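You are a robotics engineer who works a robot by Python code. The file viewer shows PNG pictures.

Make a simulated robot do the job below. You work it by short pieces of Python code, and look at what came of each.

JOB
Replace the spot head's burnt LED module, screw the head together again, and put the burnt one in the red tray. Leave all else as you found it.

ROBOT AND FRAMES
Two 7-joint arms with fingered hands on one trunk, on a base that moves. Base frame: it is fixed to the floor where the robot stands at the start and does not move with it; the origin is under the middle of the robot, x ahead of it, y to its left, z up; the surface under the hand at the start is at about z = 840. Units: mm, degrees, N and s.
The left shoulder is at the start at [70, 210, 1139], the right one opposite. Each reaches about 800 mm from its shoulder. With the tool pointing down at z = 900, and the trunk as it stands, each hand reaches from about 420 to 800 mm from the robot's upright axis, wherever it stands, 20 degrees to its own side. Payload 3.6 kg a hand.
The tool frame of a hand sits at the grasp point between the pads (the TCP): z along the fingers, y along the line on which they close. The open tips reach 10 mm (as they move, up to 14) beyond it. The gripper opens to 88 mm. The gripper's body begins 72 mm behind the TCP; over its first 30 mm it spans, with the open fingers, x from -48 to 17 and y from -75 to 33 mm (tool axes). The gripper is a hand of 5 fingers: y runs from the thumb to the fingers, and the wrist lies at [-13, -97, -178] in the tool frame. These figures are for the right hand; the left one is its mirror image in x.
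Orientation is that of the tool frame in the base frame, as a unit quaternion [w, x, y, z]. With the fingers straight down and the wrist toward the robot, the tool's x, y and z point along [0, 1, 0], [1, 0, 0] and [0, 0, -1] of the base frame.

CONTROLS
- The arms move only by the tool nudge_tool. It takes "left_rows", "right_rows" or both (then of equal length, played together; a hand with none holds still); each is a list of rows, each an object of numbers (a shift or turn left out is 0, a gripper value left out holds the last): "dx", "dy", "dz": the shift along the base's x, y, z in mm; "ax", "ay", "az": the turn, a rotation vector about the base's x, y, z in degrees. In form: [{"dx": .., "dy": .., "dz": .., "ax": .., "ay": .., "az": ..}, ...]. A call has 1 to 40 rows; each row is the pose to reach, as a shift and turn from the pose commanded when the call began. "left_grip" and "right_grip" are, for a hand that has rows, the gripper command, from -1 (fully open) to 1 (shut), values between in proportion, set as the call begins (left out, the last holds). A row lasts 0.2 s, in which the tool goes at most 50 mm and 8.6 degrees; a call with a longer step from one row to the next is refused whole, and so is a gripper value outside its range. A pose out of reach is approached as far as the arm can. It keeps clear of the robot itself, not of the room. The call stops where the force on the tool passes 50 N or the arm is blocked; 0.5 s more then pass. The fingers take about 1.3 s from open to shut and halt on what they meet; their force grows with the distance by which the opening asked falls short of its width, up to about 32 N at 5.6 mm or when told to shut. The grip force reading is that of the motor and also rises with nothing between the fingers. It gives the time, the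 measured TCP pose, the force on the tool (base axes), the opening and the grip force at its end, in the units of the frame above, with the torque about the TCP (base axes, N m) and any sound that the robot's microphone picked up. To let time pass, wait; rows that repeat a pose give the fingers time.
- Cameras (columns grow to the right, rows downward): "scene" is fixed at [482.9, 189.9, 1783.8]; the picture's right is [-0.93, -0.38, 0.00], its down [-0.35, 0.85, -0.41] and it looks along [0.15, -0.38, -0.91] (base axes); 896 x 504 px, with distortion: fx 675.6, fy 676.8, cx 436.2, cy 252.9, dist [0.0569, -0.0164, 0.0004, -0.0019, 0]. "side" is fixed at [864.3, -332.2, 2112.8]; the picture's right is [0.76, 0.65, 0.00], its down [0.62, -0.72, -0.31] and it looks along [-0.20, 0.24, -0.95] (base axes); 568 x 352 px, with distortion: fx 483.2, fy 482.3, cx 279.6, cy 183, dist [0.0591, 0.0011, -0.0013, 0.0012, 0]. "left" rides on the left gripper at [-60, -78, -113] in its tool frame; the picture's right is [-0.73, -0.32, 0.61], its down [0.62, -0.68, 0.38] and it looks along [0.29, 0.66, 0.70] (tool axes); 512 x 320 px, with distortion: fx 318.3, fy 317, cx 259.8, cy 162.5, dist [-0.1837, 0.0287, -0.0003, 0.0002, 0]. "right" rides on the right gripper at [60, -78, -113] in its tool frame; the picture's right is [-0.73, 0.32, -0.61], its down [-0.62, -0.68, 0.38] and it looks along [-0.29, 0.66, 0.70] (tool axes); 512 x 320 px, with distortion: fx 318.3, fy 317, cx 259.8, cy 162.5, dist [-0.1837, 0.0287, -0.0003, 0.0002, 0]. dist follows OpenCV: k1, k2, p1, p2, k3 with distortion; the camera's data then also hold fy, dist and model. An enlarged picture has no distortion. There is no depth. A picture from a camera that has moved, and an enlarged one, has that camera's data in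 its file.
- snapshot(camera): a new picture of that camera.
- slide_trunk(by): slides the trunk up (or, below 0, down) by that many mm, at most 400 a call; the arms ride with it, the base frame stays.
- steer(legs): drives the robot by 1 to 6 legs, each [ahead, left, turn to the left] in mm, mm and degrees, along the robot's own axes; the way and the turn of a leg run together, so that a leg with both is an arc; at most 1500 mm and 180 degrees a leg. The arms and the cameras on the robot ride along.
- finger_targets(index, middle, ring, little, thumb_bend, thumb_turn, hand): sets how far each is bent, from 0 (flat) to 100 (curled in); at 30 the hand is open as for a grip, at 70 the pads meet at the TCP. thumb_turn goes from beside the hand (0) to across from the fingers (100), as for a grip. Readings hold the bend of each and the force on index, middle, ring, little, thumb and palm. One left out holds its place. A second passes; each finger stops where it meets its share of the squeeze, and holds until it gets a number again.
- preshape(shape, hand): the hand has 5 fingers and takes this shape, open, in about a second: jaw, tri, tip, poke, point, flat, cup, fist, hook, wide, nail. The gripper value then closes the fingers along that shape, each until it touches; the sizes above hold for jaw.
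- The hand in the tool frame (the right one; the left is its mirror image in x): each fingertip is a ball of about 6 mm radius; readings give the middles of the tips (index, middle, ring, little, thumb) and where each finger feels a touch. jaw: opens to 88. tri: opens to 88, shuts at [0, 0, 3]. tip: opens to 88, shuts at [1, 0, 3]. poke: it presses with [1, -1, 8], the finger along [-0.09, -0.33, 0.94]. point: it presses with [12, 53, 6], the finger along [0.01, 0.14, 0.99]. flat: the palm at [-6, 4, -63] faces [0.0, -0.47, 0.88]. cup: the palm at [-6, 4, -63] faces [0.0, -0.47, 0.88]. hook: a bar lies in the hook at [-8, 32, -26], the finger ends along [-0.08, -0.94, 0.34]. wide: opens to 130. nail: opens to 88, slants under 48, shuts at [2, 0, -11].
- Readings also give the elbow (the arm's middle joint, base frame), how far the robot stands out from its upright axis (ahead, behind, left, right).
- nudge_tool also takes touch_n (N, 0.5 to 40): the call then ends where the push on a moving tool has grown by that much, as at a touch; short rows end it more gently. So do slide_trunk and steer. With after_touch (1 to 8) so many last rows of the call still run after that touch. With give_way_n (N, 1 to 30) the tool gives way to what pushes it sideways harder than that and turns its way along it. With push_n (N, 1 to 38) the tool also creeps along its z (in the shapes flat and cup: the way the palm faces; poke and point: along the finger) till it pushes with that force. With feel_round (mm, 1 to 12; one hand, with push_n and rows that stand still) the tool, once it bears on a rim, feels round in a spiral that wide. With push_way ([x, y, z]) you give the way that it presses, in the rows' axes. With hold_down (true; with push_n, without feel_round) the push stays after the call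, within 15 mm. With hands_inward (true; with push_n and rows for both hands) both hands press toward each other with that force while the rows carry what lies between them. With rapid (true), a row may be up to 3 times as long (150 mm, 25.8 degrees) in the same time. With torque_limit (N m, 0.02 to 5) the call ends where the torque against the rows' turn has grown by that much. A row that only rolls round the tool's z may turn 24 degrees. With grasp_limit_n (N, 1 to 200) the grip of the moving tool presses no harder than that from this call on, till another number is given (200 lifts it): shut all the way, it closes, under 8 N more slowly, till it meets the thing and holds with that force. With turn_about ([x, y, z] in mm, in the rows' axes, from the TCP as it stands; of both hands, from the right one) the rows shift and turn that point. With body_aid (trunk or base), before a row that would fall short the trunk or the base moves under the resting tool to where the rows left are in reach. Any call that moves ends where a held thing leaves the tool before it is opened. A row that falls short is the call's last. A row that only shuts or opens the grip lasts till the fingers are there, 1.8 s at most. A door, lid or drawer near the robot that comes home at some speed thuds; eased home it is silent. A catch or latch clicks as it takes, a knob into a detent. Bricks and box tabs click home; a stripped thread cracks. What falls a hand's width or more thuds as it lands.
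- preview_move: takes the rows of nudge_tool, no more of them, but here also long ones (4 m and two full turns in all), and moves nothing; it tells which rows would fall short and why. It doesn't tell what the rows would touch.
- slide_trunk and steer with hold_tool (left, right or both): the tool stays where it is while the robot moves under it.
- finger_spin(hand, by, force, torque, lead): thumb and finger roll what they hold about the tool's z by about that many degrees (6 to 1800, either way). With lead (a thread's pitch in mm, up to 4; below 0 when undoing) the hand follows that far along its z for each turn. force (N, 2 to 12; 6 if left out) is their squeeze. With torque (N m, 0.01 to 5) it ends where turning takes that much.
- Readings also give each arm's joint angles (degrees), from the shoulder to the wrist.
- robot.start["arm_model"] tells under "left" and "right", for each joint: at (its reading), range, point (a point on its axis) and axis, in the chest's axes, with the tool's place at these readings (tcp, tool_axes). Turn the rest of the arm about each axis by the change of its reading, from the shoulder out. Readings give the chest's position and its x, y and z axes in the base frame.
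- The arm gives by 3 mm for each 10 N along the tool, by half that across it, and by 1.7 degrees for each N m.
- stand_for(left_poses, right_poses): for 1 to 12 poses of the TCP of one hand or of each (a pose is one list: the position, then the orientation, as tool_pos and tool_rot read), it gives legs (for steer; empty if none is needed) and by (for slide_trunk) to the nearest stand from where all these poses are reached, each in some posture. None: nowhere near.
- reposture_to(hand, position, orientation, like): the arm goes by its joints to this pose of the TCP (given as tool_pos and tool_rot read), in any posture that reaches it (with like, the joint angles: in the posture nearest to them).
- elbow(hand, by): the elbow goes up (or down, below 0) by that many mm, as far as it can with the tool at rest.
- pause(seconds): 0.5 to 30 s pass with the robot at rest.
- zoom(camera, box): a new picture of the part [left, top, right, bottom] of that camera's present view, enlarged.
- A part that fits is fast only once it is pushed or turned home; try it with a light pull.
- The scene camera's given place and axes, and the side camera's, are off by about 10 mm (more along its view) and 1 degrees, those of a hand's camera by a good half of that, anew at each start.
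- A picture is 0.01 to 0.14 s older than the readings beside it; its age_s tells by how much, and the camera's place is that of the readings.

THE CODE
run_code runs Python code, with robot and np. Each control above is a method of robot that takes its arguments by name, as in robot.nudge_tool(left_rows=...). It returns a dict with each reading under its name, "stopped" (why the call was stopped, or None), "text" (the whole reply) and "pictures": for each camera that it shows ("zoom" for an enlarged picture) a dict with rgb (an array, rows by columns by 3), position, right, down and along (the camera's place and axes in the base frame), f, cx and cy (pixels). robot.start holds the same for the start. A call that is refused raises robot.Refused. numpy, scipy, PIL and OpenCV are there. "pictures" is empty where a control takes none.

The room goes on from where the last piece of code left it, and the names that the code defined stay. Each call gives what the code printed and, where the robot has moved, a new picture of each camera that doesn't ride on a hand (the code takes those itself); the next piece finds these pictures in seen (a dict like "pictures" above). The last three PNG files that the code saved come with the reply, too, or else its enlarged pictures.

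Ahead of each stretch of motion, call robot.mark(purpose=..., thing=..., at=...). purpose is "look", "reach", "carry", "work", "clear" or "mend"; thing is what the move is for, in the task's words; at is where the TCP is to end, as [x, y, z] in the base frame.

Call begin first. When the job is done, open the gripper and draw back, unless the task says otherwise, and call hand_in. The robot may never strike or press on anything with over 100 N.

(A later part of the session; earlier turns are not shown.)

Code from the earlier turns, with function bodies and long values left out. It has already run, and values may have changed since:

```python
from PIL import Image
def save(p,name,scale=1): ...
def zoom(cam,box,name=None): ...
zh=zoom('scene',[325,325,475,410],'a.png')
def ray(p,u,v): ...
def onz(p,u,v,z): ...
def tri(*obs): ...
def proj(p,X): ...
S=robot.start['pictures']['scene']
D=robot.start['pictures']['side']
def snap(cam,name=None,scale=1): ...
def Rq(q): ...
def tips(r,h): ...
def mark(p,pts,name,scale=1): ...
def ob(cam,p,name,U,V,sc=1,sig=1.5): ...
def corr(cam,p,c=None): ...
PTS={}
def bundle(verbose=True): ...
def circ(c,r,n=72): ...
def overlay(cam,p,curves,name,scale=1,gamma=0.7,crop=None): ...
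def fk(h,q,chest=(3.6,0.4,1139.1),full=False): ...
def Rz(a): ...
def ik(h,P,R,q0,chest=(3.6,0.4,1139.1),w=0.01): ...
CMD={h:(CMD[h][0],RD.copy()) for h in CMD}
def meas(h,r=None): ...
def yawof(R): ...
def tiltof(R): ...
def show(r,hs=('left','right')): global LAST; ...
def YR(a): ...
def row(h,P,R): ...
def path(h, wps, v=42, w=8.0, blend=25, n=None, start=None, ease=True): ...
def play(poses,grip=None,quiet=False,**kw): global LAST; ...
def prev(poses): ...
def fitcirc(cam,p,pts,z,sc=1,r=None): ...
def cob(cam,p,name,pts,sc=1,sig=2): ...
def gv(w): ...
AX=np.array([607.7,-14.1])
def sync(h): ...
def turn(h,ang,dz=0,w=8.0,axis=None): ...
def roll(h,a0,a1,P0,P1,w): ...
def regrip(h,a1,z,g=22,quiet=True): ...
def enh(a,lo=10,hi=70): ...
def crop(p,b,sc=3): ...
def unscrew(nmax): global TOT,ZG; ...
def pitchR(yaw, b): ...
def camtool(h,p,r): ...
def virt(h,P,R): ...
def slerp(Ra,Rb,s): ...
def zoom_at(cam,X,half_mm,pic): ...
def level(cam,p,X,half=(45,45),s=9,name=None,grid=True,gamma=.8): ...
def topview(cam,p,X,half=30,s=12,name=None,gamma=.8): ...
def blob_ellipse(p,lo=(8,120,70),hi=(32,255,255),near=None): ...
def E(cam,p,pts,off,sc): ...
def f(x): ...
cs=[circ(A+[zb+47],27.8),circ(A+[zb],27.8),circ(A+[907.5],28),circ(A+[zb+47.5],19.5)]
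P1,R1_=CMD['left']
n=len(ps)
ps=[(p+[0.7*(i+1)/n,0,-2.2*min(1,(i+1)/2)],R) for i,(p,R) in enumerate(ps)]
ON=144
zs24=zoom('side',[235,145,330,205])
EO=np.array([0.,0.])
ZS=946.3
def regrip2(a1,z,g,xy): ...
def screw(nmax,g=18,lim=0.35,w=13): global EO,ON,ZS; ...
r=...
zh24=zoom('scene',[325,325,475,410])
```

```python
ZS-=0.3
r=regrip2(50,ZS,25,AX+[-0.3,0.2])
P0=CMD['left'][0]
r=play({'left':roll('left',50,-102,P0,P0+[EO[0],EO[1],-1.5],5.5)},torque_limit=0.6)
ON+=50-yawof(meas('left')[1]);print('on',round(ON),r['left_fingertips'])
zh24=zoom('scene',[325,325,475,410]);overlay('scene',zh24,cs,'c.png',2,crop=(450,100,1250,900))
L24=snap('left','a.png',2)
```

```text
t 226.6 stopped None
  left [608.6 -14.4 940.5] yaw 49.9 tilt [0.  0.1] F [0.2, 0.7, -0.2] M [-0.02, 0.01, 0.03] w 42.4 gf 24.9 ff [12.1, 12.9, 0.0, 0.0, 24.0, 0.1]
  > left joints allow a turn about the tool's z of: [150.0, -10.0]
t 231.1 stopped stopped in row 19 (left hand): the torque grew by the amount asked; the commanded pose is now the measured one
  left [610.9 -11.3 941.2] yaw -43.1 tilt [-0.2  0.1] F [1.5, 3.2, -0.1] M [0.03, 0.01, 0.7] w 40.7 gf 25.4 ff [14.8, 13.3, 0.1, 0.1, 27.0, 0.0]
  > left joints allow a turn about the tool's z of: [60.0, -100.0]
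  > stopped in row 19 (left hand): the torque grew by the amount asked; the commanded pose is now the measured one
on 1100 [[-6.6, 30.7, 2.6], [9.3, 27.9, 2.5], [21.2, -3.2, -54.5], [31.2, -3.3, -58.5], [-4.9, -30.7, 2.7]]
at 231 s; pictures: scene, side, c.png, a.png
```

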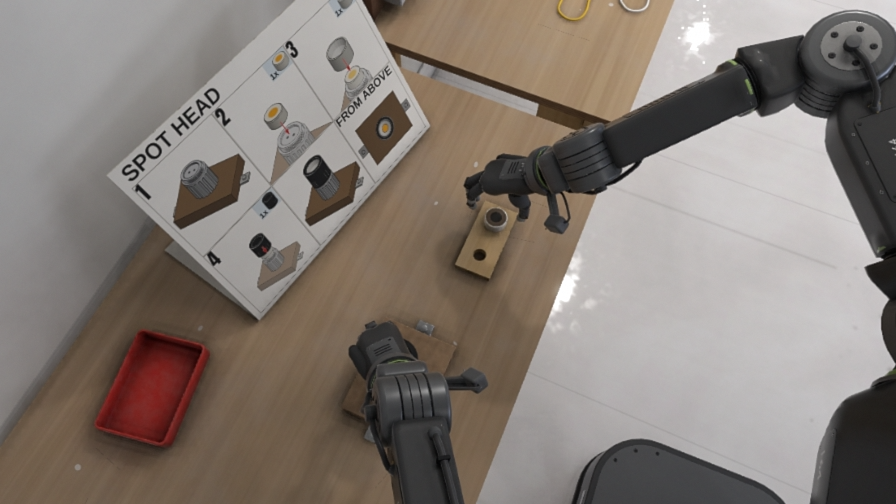

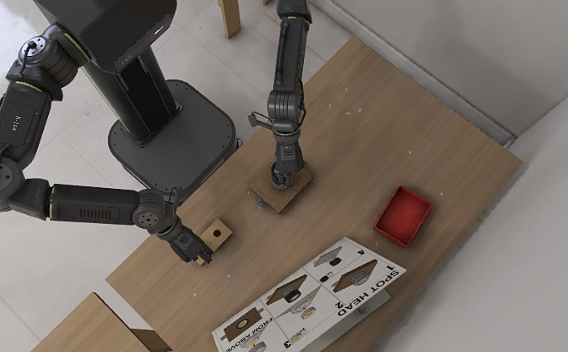

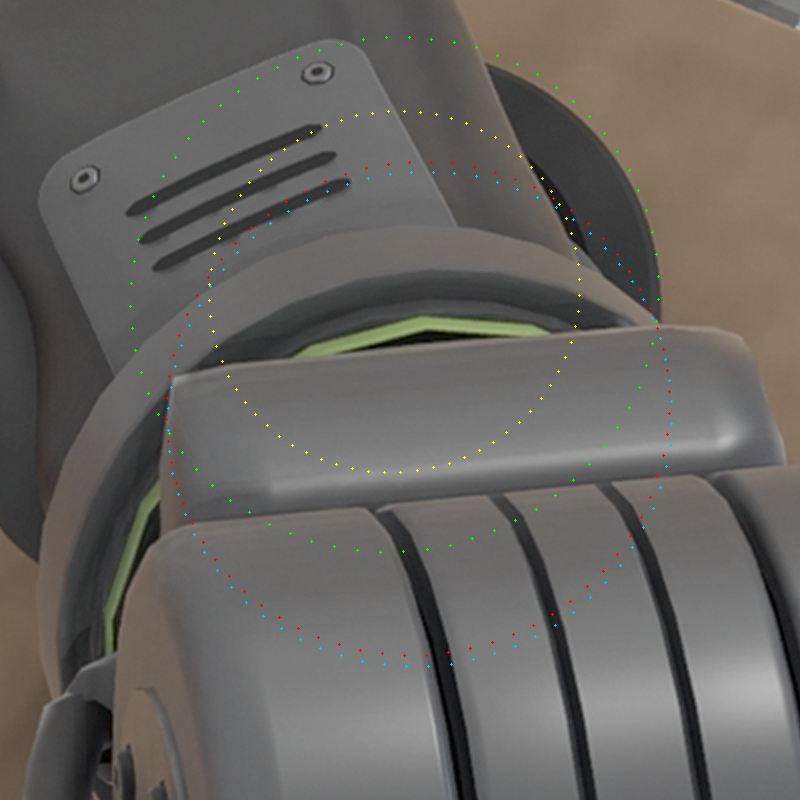

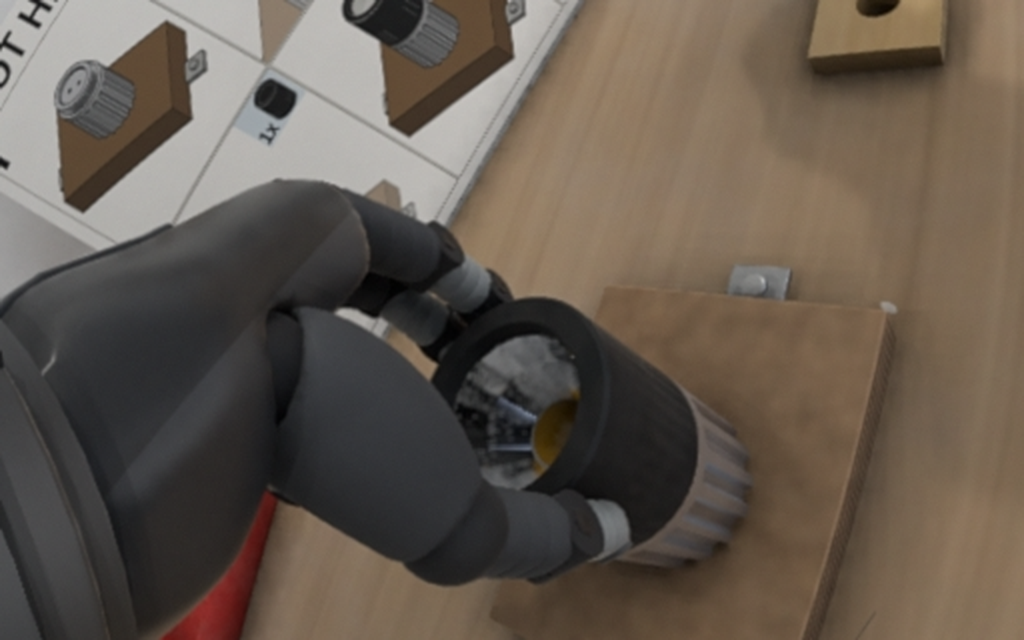

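```python
LREST=np.array([470.,230.,1060.])
robot.mark(purpose='clear',thing="the spot head",at=[float(x) for x in LREST])
r=play({'left':[CMD['left']]},grip={'left':gv(76)},quiet=True)
sync('left');P0,R0_=CMD['left']
pl=path('left',[([AX[0]+1,AX[1]+1,1005],R0_),(LREST,pitchR(-25,25))],v=42,blend=22)
t=prev({'left':pl})
if t.startswith('every'): r=play({'left':pl});print(r['left_joint angles'],r['left_elbow'],r['stands out'])
zh25=zoom('scene',[325,325,475,410])
Image.fromarray(np.hstack([crop(zh,[260,50,600,440],2),crop(zh25,[260,50,600,440],2)])).save('a.png')
q=corr('side',D)
print('table corners',onz(q,355,38,840),onz(q,522,162,840),onz(q,106,277,840))
print('wall foot',onz(q,360,25,0),onz(q,505,145,0))
print('base',[onz(q,*uv,z) for uv in[(237,150),(180,201),(195,85),(110,135)] for z in(250,)])
save(zoom('side',[90,0,400,230]),'b.png',2)
```

```text
every row is in reach
left fingertips at the last pose, as now bent (base frame): [[506.0, 206.0, 1076.0], [512.0, 220.0, 1076.0], [457.0, 260.0, 1100.0], [459.0, 270.0, 1104.0], [435.0, 247.0, 1039.0]]
t 235.7 stopped None
  left [ 471.4  230.7 1060.4] yaw -25.3 tilt [-10.5 -22.8] F [-0.4, -0.3, -0.2] M [-0.02, -0.02, 0.02] w 75.2 gf 0.0 ff [0.0, 0.1, 0.1, 0.0, 0.0, 0.0]
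  > left joints allow a turn about the tool's z of: [140.0, -140.0]
[120.5, 85.6, -109.2, 135.6, 65.2, -41.8, 39.2] [117.4, 514.0, 1144.3] [627.0, 267.0, 581.0, 541.0]
table corners [476.8 485.2 840. ] [1074.3  465.1  840. ] [ 425.7 -502.4  840. ]
wall foot [ 197.1 1098.5    0. ] [1111.2 1011.5    0. ]
base [array([255.6, 123.8, 250. ]), array([ 228.8, -186.9,  250. ]), array([-82.1, 230.7, 250. ]), array([-188.2, -168. ,  250. ])]
at 236 s; pictures: scene, side, a.png, b.png
```

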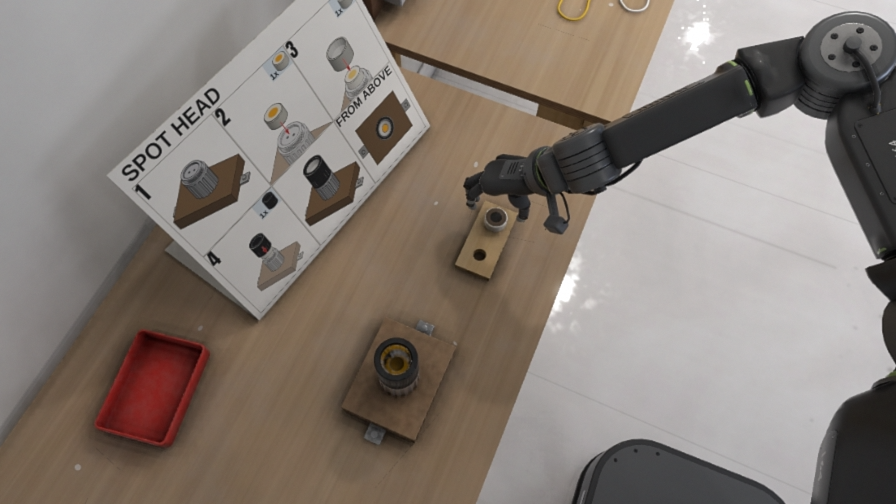

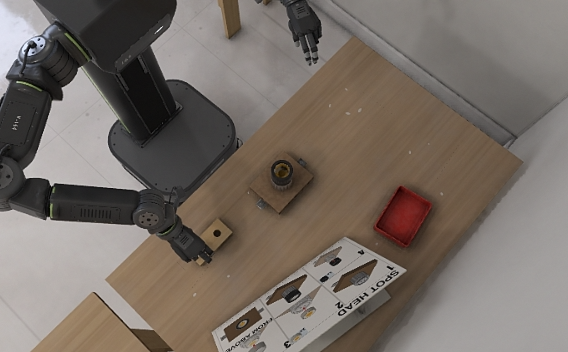

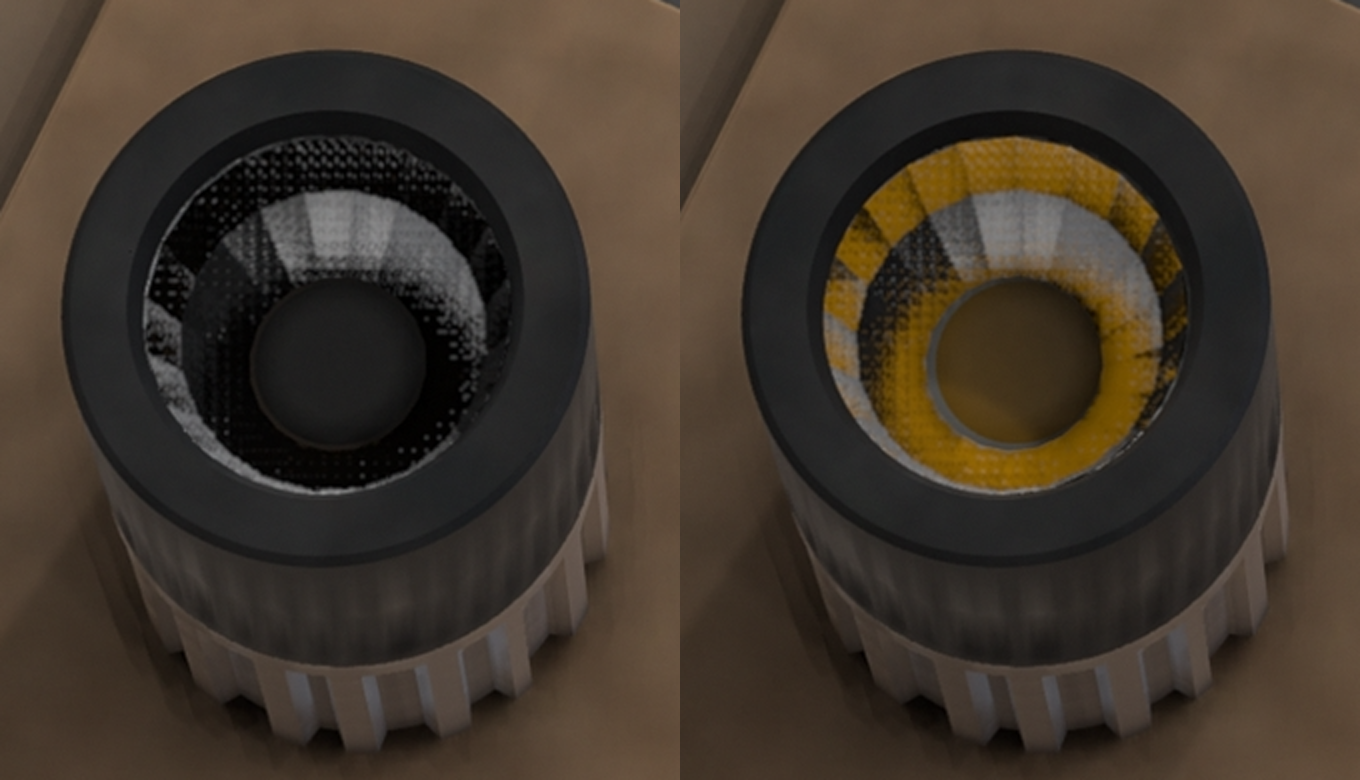

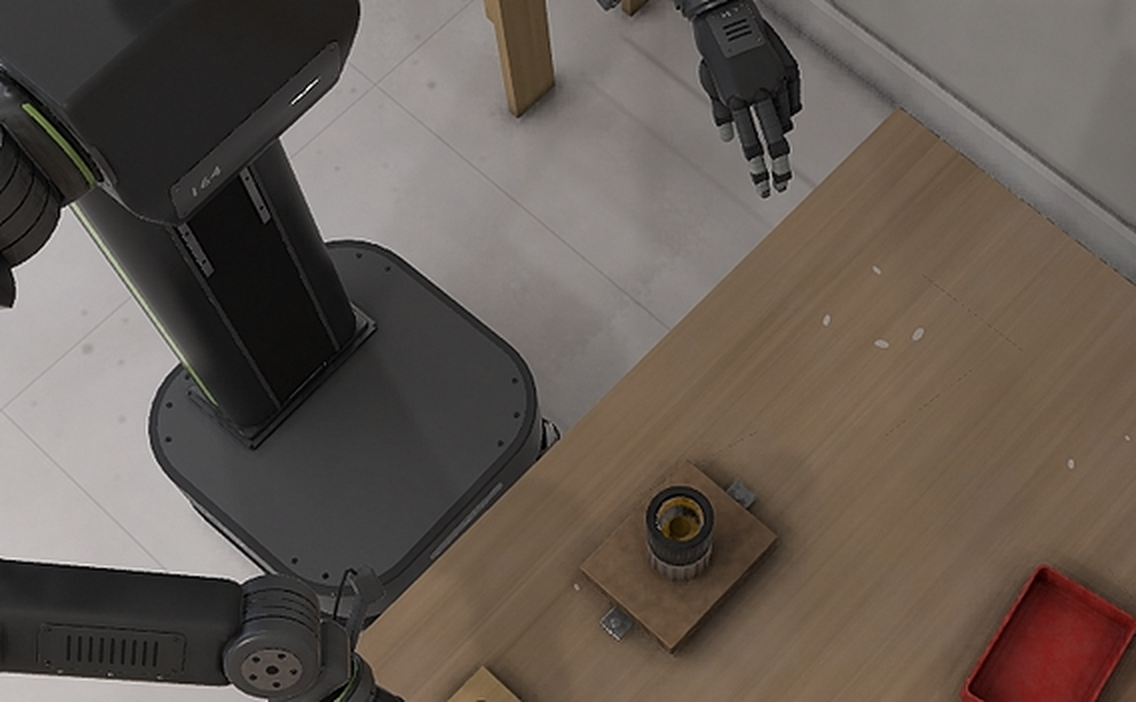

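```python
print('furniture foot',onz(corr('side',D),228,38,0))
sync('right')
robot.mark(purpose='reach',thing="the burnt LED module",at=[567.,-293.6,866.])
r=play({'right':path('right',[([567.0,-293.6,866.5],YR(0))],v=12)},grip={'right':gv(50)})
if not r['stopped']:
    r=play({'right':[CMD['right']]},grip={'right':1},grasp_limit_n=10)
    P0,R0_=CMD['right']
    CARRY=(np.array([560.,-120.,1030.]),pitchR(15,12))
    pr=path('right',[(P0+[0,0,70],R0_),CARRY],v=40,blend=30)
    t=prev({'right':pr})
    if t.startswith('every') and r['right_width']>15:
        robot.mark(purpose='carry',thing="the burnt LED module, to the red tray",at=[917.,120.,862.])
        r=play({'right':pr});print(r['right_elbow'])
R26=snap('right','a.png',2)
```

```text
furniture foot [-263.4  607.3    0. ]
t 237.3 stopped None
  right [ 566.3 -293.2  867.4] yaw 0.1 tilt [ 0.2 -0.2] F [-0.3, -0.3, -0.6] M [0.04, -0.01, -0.01] w 50.2 gf 0.1 ff [0.0, 0.0, 0.0, 0.0, 0.0, 0.1]
  > right joints allow a turn about the tool's z of: [100.0, -20.0]
t 239.2 stopped None
  right [ 566.5 -293.4  866.9] yaw 0.1 tilt [ 0.2 -0.3] F [0.4, -0.1, 1.0] M [-0.01, 0.01, 0.0] w 28.0 gf 10.4 ff [5.1, 5.3, 0.0, 0.0, 10.0, 0.0]
  > right joints allow a turn about the tool's z of: [100.0, -20.0]
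every row is in reach
right fingertips at the last pose, as now bent (base frame): [[577.0, -107.0, 1031.0], [581.0, -121.0, 1031.0], [550.0, -144.0, 1079.0], [550.0, -153.0, 1083.0], [540.0, -125.0, 1023.0]]
t 241.5 stopped None
  right [ 560.6 -118.9 1029.5] yaw 15.1 tilt [  2.8 -11.7] F [0.2, 0.2, -0.1] M [0.0, 0.02, 0.01] w 27.5 gf 9.6 ff [5.1, 5.2, 0.0, 0.0, 9.9, 0.1]
  > right joints allow a turn about the tool's z of: [110.0, -30.0]
[284.3, -414.6, 1222.2]
at 242 s; pictures: scene, side, a.png
```

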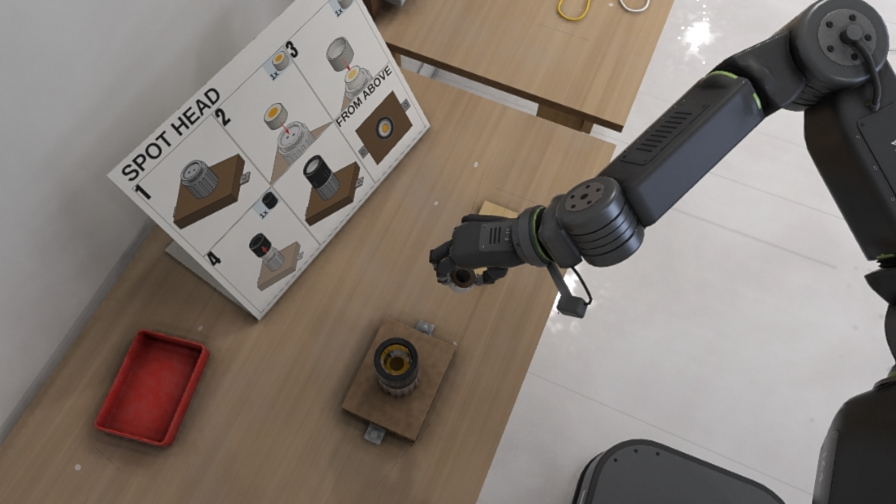

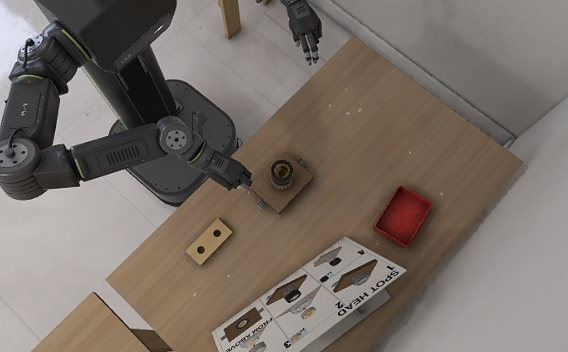

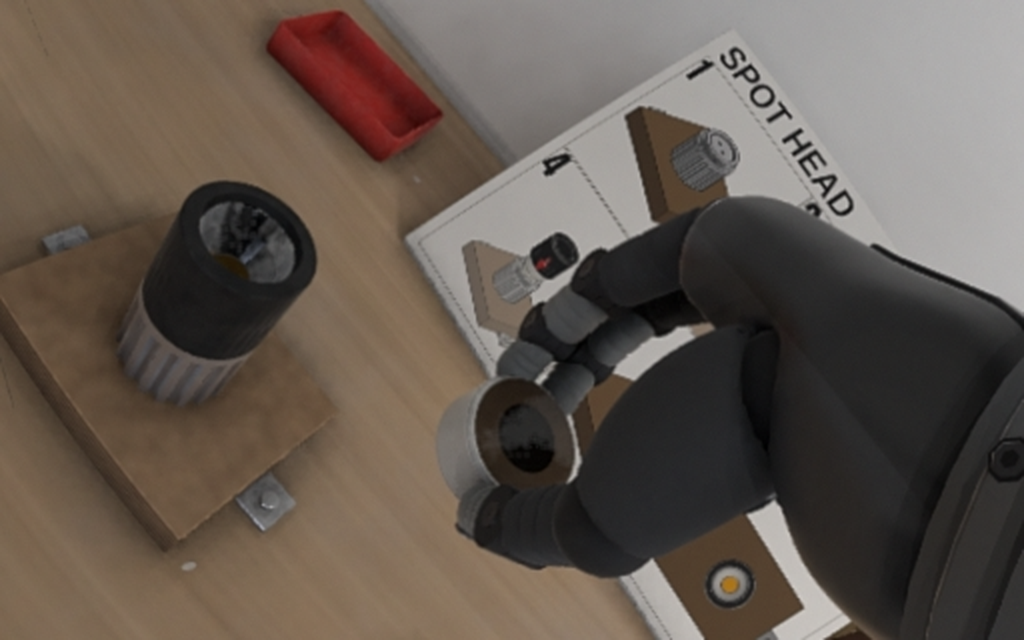

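```python
ct,e=tri((corr('scene',S),108,175),(corr('right',R26),366.3,15.3),(corr('side',D),407,271));print('card top left',ct,e)
cb_=PTS['card'];xc=cb_[0]+(ct[0]-cb_[0])*(1010-cb_[2])/(ct[2]-cb_[2]);print('card x at z 1010',xc)
q,e=ik('right',np.array([917,120,862.]),pitchR(18,12),np.array(r['right_joint angles']),(203.6,100.4,1139.1));print(q,e,fk('right',q,(203.6,100.4,1139.1),True)[2][[3,5]])
if xc>860 and e<1:
    r=show(robot.steer(legs=[[200,100,0]]));print(r['robot x, y, heading'],r['right_elbow'])
    R27=snap('right')
    overlay('right',R27,[[PTS[k] for k in('t1','t2','t3','t4','sp3','sp4','card','sp5','bC','bD','bolt2')]],'a.png',2)
```

```text
card top left [ 978.5  -57.8 1105.9] [1.4, 0.5, 1.2]
card x at z 1010 924.3834551798964
[  85.8    4.1 -111.9   49.3 -118.4   31.  -126.4] 0.007925772583127776 [[ 576.9 -104.6 1106.7]
 [ 795.6   67.4 1015.8]]
t 243.7 stopped None
  left [ 671.6  332.7 1059.2] yaw -25.0 tilt [-10.6 -22.8] F [0.0, 0.1, -0.2] M [0.01, 0.01, 0.0] w 75.2 gf 0.0 ff [0.0, 0.0, 0.0, 0.0, 0.0, 0.0]
  right [ 762.3  -18.9 1029.3] yaw 15.3 tilt [  3.  -11.7] F [-0.4, 0.8, -0.9] M [-0.03, 0.0, -0.01] w 27.5 gf 10.4 ff [5.1, 5.2, 0.1, 0.0, 9.7, 0.0]
[197.8, 98.6, 0.0] [483.0, -313.5, 1219.8]
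at 244 s; pictures: scene, side, a.png
```

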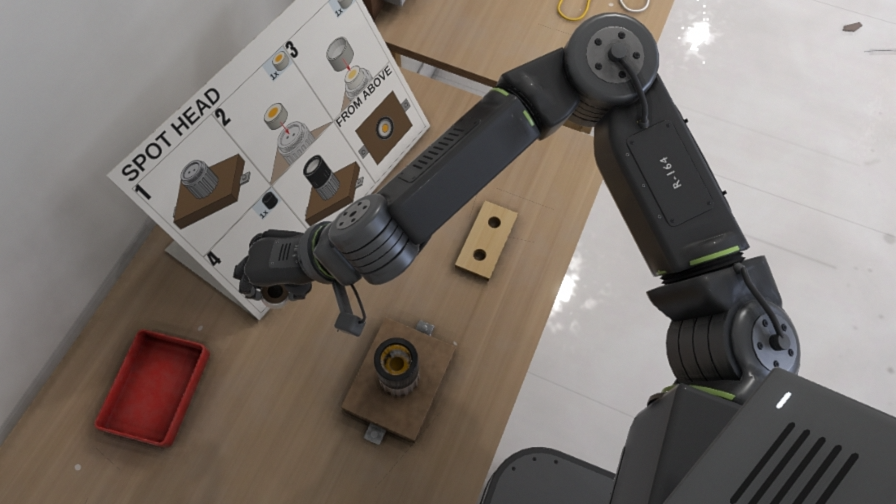

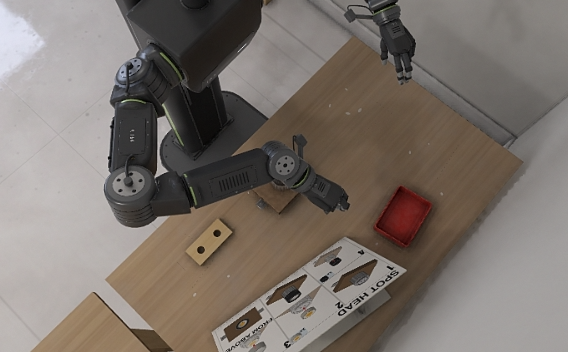

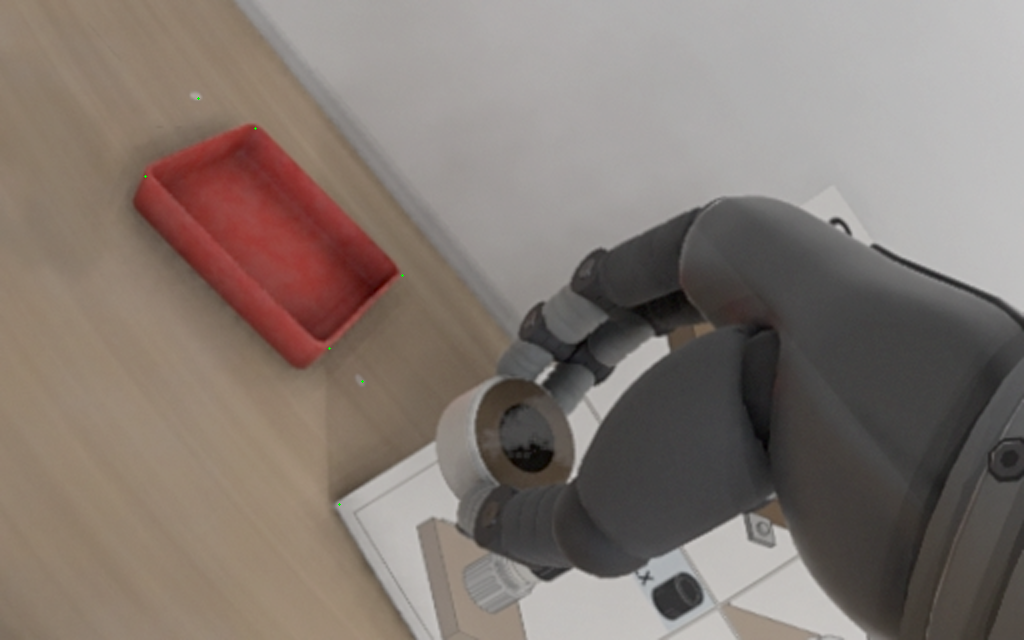

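```python
sync('right')
RT=pitchR(16,13)
pr=path('right',[([880,112,975],RT),([917,121,925],RT),([917,121,893],RT)],v=36,blend=25)
t=prev({'right':pr})
if t.startswith('every'):
    r=play({'right':pr});print(r['right_elbow'],r['right_joint angles'])
    R28=snap('right','a.png',2)
    zt28=zoom('scene',[60,290,280,480],'b.png')
    zts28=zoom('side',[350,170,460,260]);save(zts28,'c.png',2)
```

```text
every row is in reach
right fingertips at the last pose, as now bent (base frame): [[933.0, 132.0, 895.0], [937.0, 119.0, 895.0], [906.0, 96.0, 946.0], [907.0, 86.0, 949.0], [896.0, 115.0, 886.0]]
t 246.6 stopped None
  right [916.3 121.4 892.6] yaw 15.8 tilt [  3.5 -12.6] F [-0.6, -0.5, -1.7] M [0.03, 0.02, -0.01] w 27.4 gf 9.8 ff [5.0, 5.3, 0.0, 0.0, 9.6, 0.1]
  > right joints allow a turn about the tool's z of: [50.0, -10.0]
[580.4, -118.6, 1121.1] [90.6, 6.6, -110.5, 56.3, -121.5, 36.1, -120.6]
at 247 s; pictures: scene, side, a.png, b.png, c.png
```

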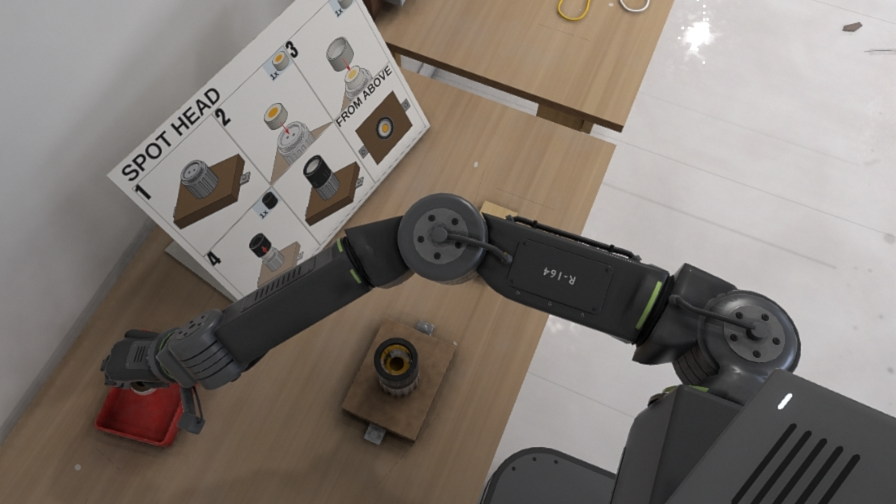

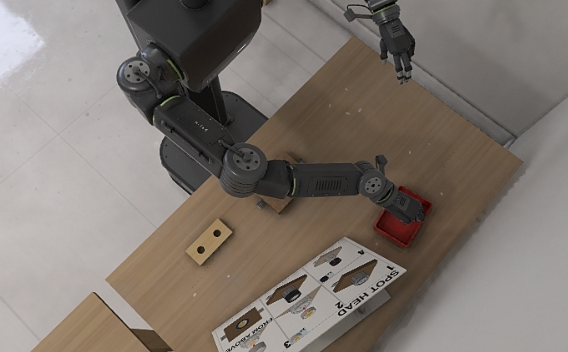

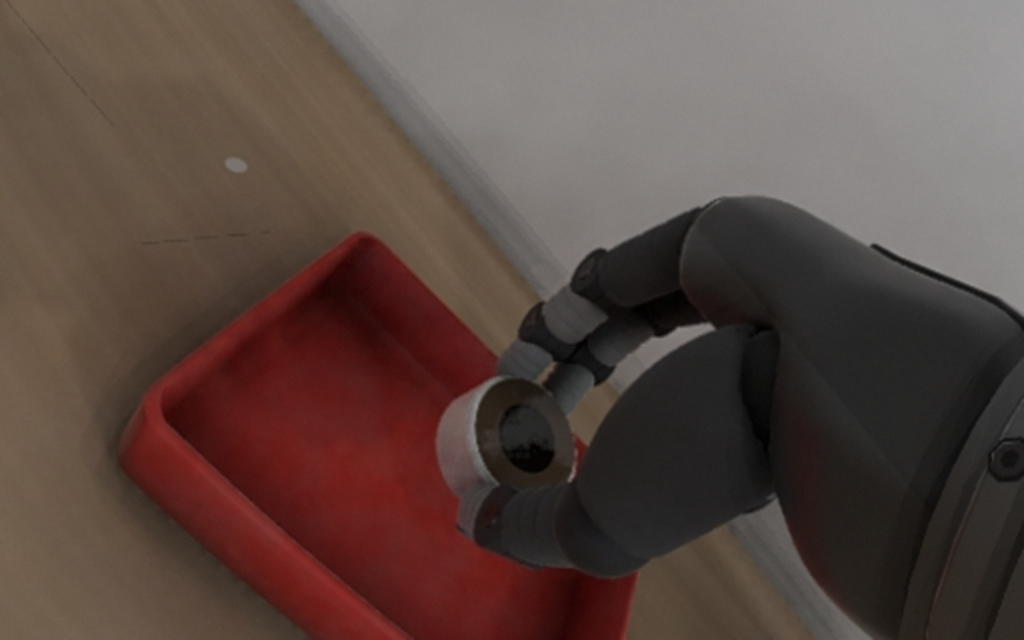

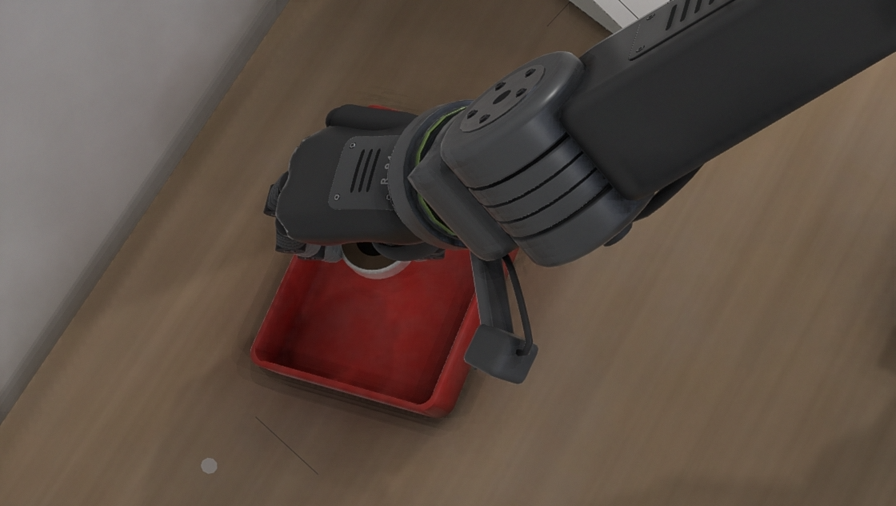

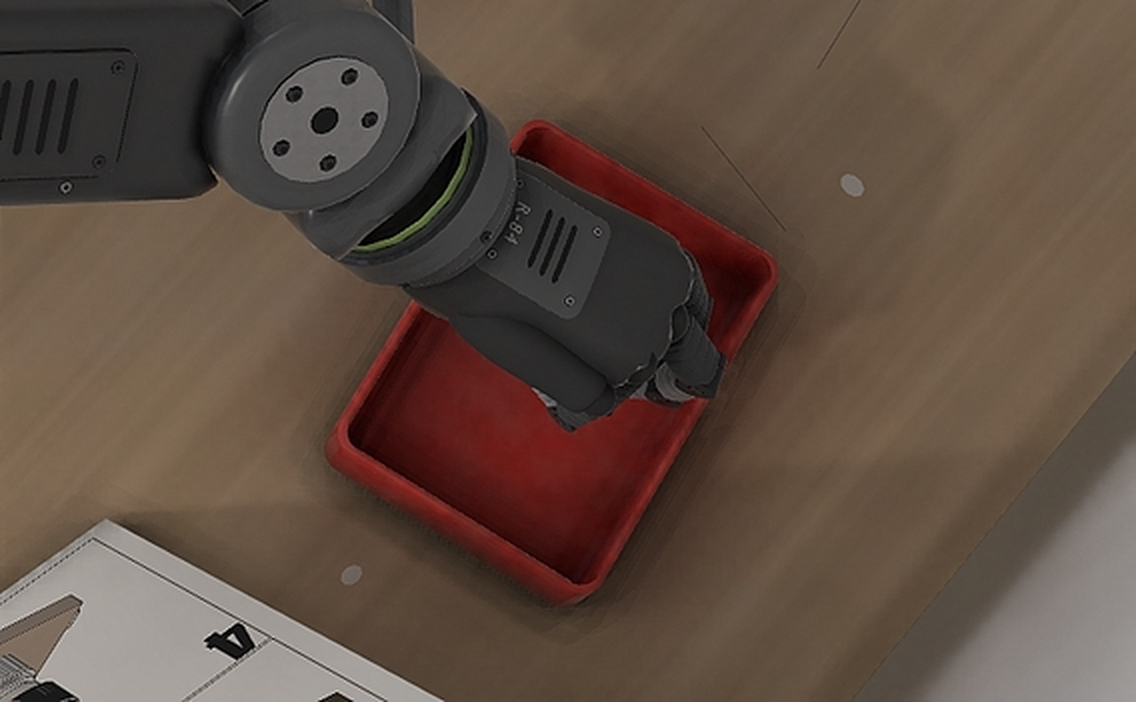

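```python
P1,R1_=CMD['right']
r=play({'right':[(P1+[0,0,-d],R1_) for d in(4,9,14,19,23,26,28,30,32,34,36,38)]},touch_n=2)
R29=snap('right','a.png',2)
zt29=zoom('scene',[60,290,280,480],'b.png')
```

```text
t 249.1 stopped stopped in row 10 (right hand): the force on the tool changed by as much as was asked; the commanded pose now lies on the row's line, as far along as the tool got
  right [916.1 120.5 865.2] yaw 15.9 tilt [  3.5 -12.5] F [0.1, 0.4, 1.7] M [0.02, -0.01, 0.04] w 27.4 gf 10.4 ff [5.5, 5.7, 0.1, 0.1, 10.0, 0.1]
  > right joints allow a turn about the tool's z of: [50.0, -10.0]
  > stopped in row 10 (right hand): the force on the tool changed by as much as was asked; the commanded pose now lies on the row's line, as far along as the tool got
at 249 s; pictures: scene, side, a.png, b.png
```

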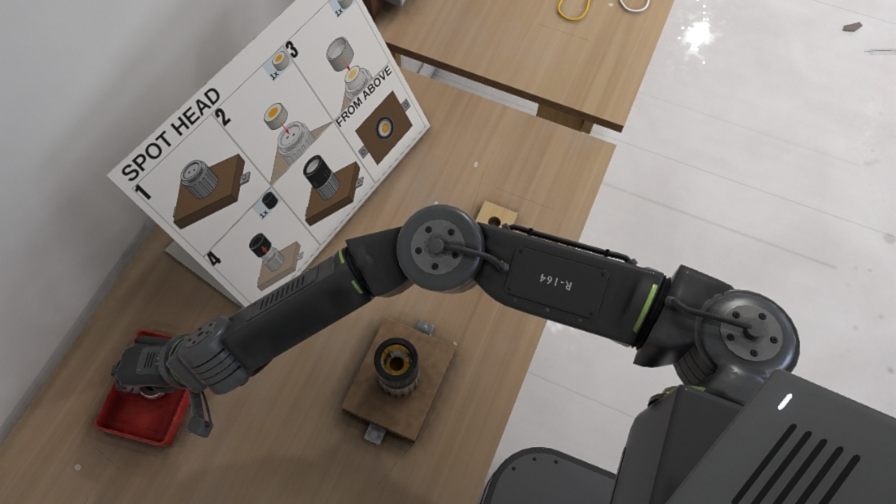

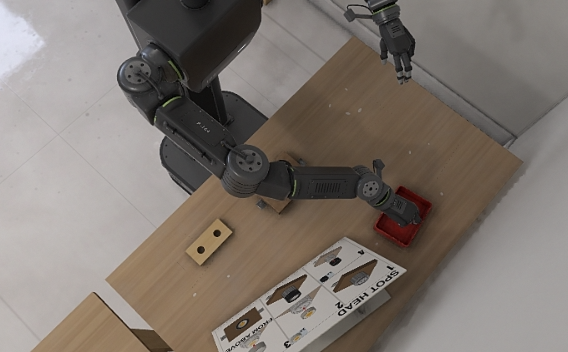

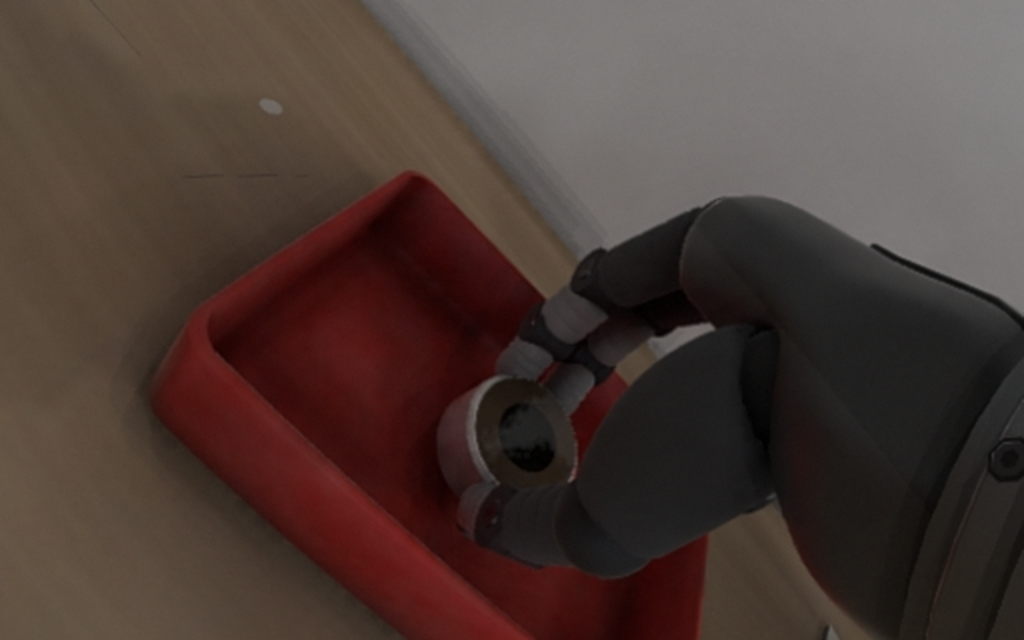

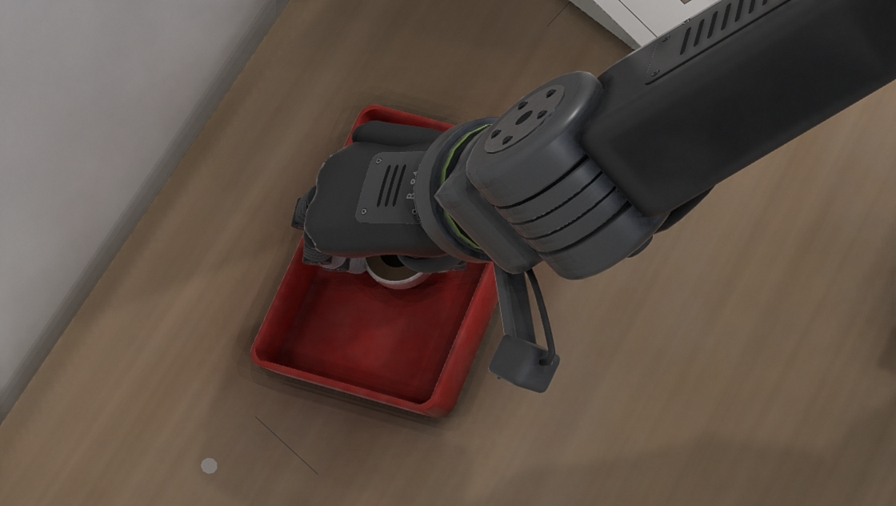

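```python
REST=np.array([715.,-120.,1065.])
robot.mark(purpose='clear',thing="the burnt LED module in the red tray",at=[float(x) for x in REST])
P0,R0_=CMD['right']
r=play({'right':[CMD['right']]+[(P0+[-d*0.08,0,d],R0_) for d in(4,12,26,45)]},grip={'right':gv(46)})
P1,R1_=CMD['right']
pr=path('right',[([870,105,985],R1_),(REST,pitchR(10,15))],v=42,blend=30)
t=prev({'right':pr})
if t.startswith('every') and not r['stopped']:
    r=play({'right':pr,'left':[CMD['left']]},grip={'right':-1,'left':-1}) if False else play({'right':pr},grip={'right':-1})
zt30=zoom('scene',[60,290,280,480],'a.png')
zh30=zoom('scene',[325,325,475,410],'b.png')
S2=snap('scene')
d=np.abs(np.asarray(S2['rgb'],float)-np.asarray(S['rgb'],float)).mean(2)
Image.fromarray(np.clip(d*4,0,255).astype(np.uint8)).save('c.png')
```

```text
t 251.8 stopped None
  right [911.4 120.4 908.9] yaw 15.8 tilt [  3.5 -12.6] F [0.3, -0.4, -0.2] M [0.0, 0.02, -0.03] w 45.7 gf 0.1 ff [0.1, 0.0, 0.0, 0.0, 0.0, 0.0]
  > right joints allow a turn about the tool's z of: [60.0, -10.0]
every row is in reach
right fingertips at the last pose, as now bent (base frame): [[742.0, -107.0, 1068.0], [745.0, -122.0, 1069.0], [701.0, -144.0, 1108.0], [700.0, -153.0, 1112.0], [687.0, -125.0, 1054.0]]
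t 254.8 stopped None
  right [ 715.1 -121.2 1064.4] yaw 10.2 tilt [  2.8 -14.8] F [-0.3, 0.2, -0.7] M [-0.02, -0.01, 0.01] w 80.1 gf 0.0 ff [0.0, 0.0, 0.0, 0.0, 0.0, 0.1]
  > right joints allow a turn about the tool's z of: [100.0, -30.0]
at 257 s; pictures: scene, side, a.png, b.png, c.png
```

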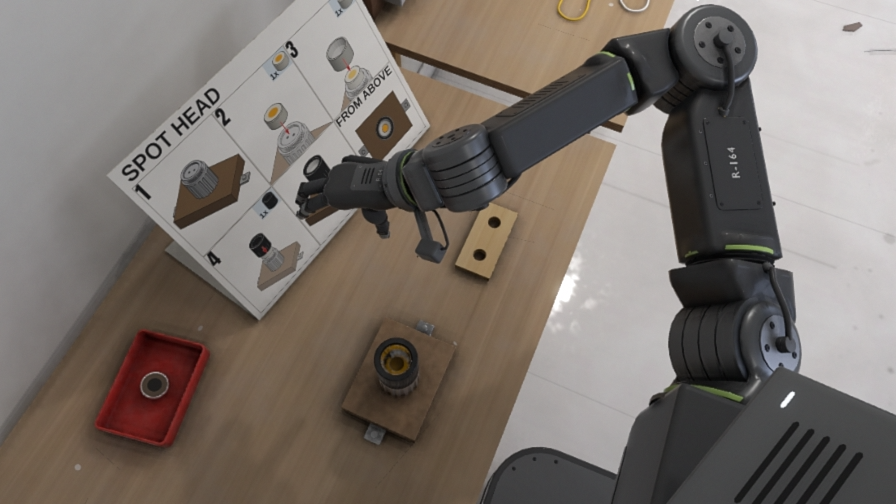

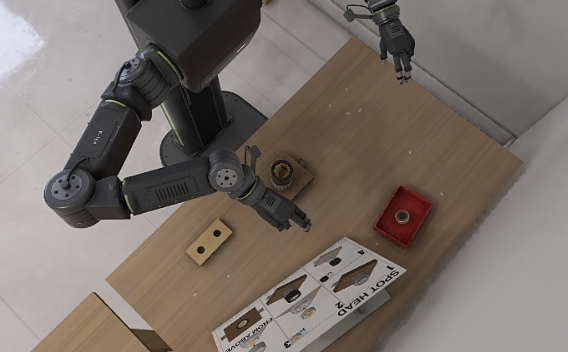

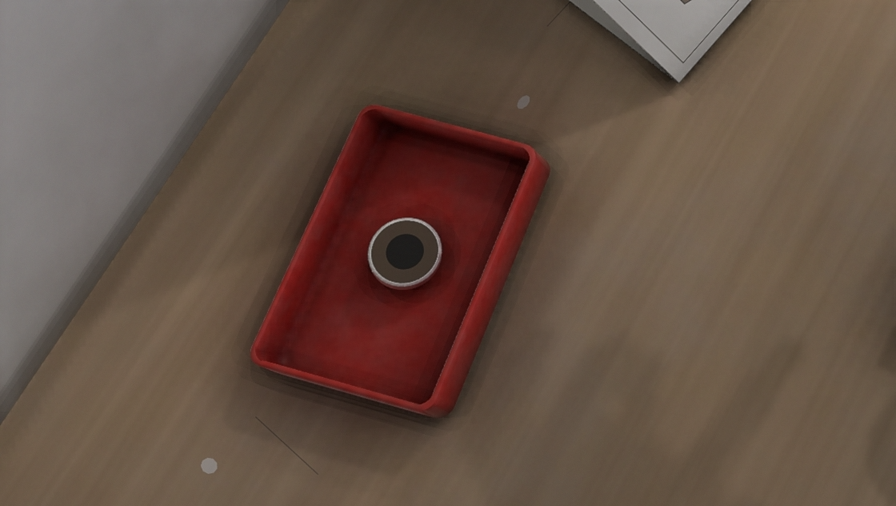

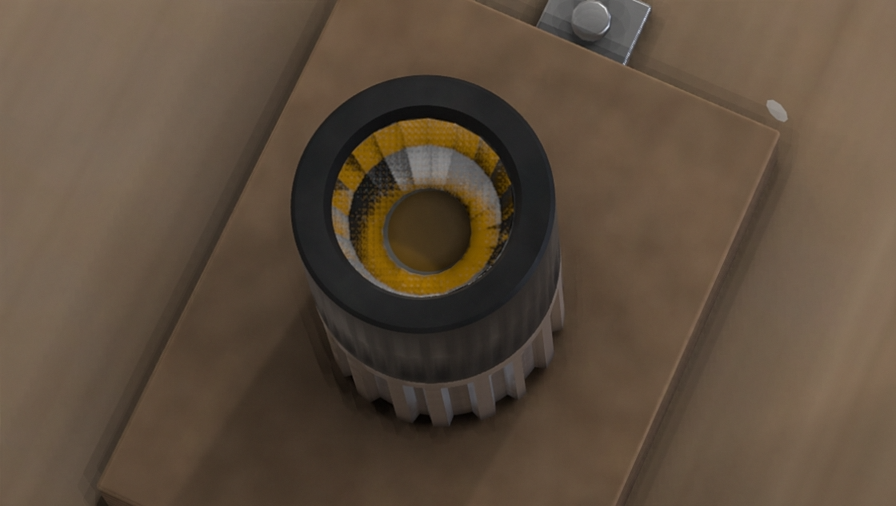

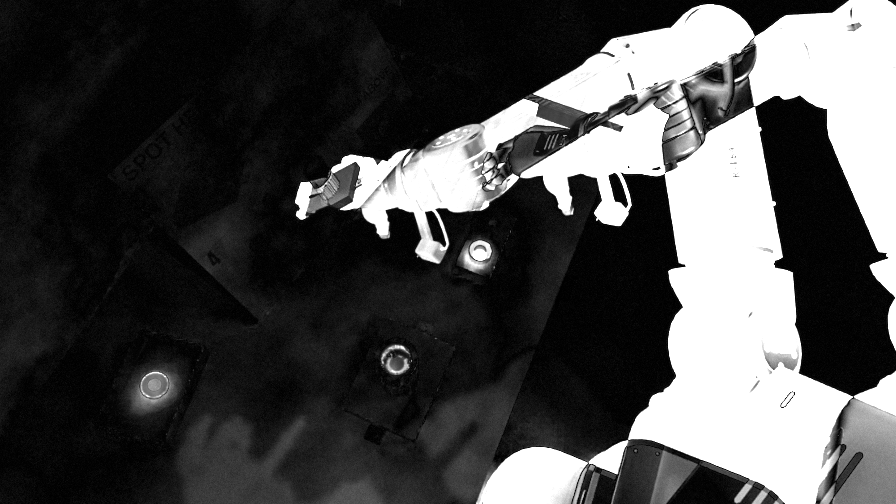

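Request:
hand_in()

```text
Handed in.
```

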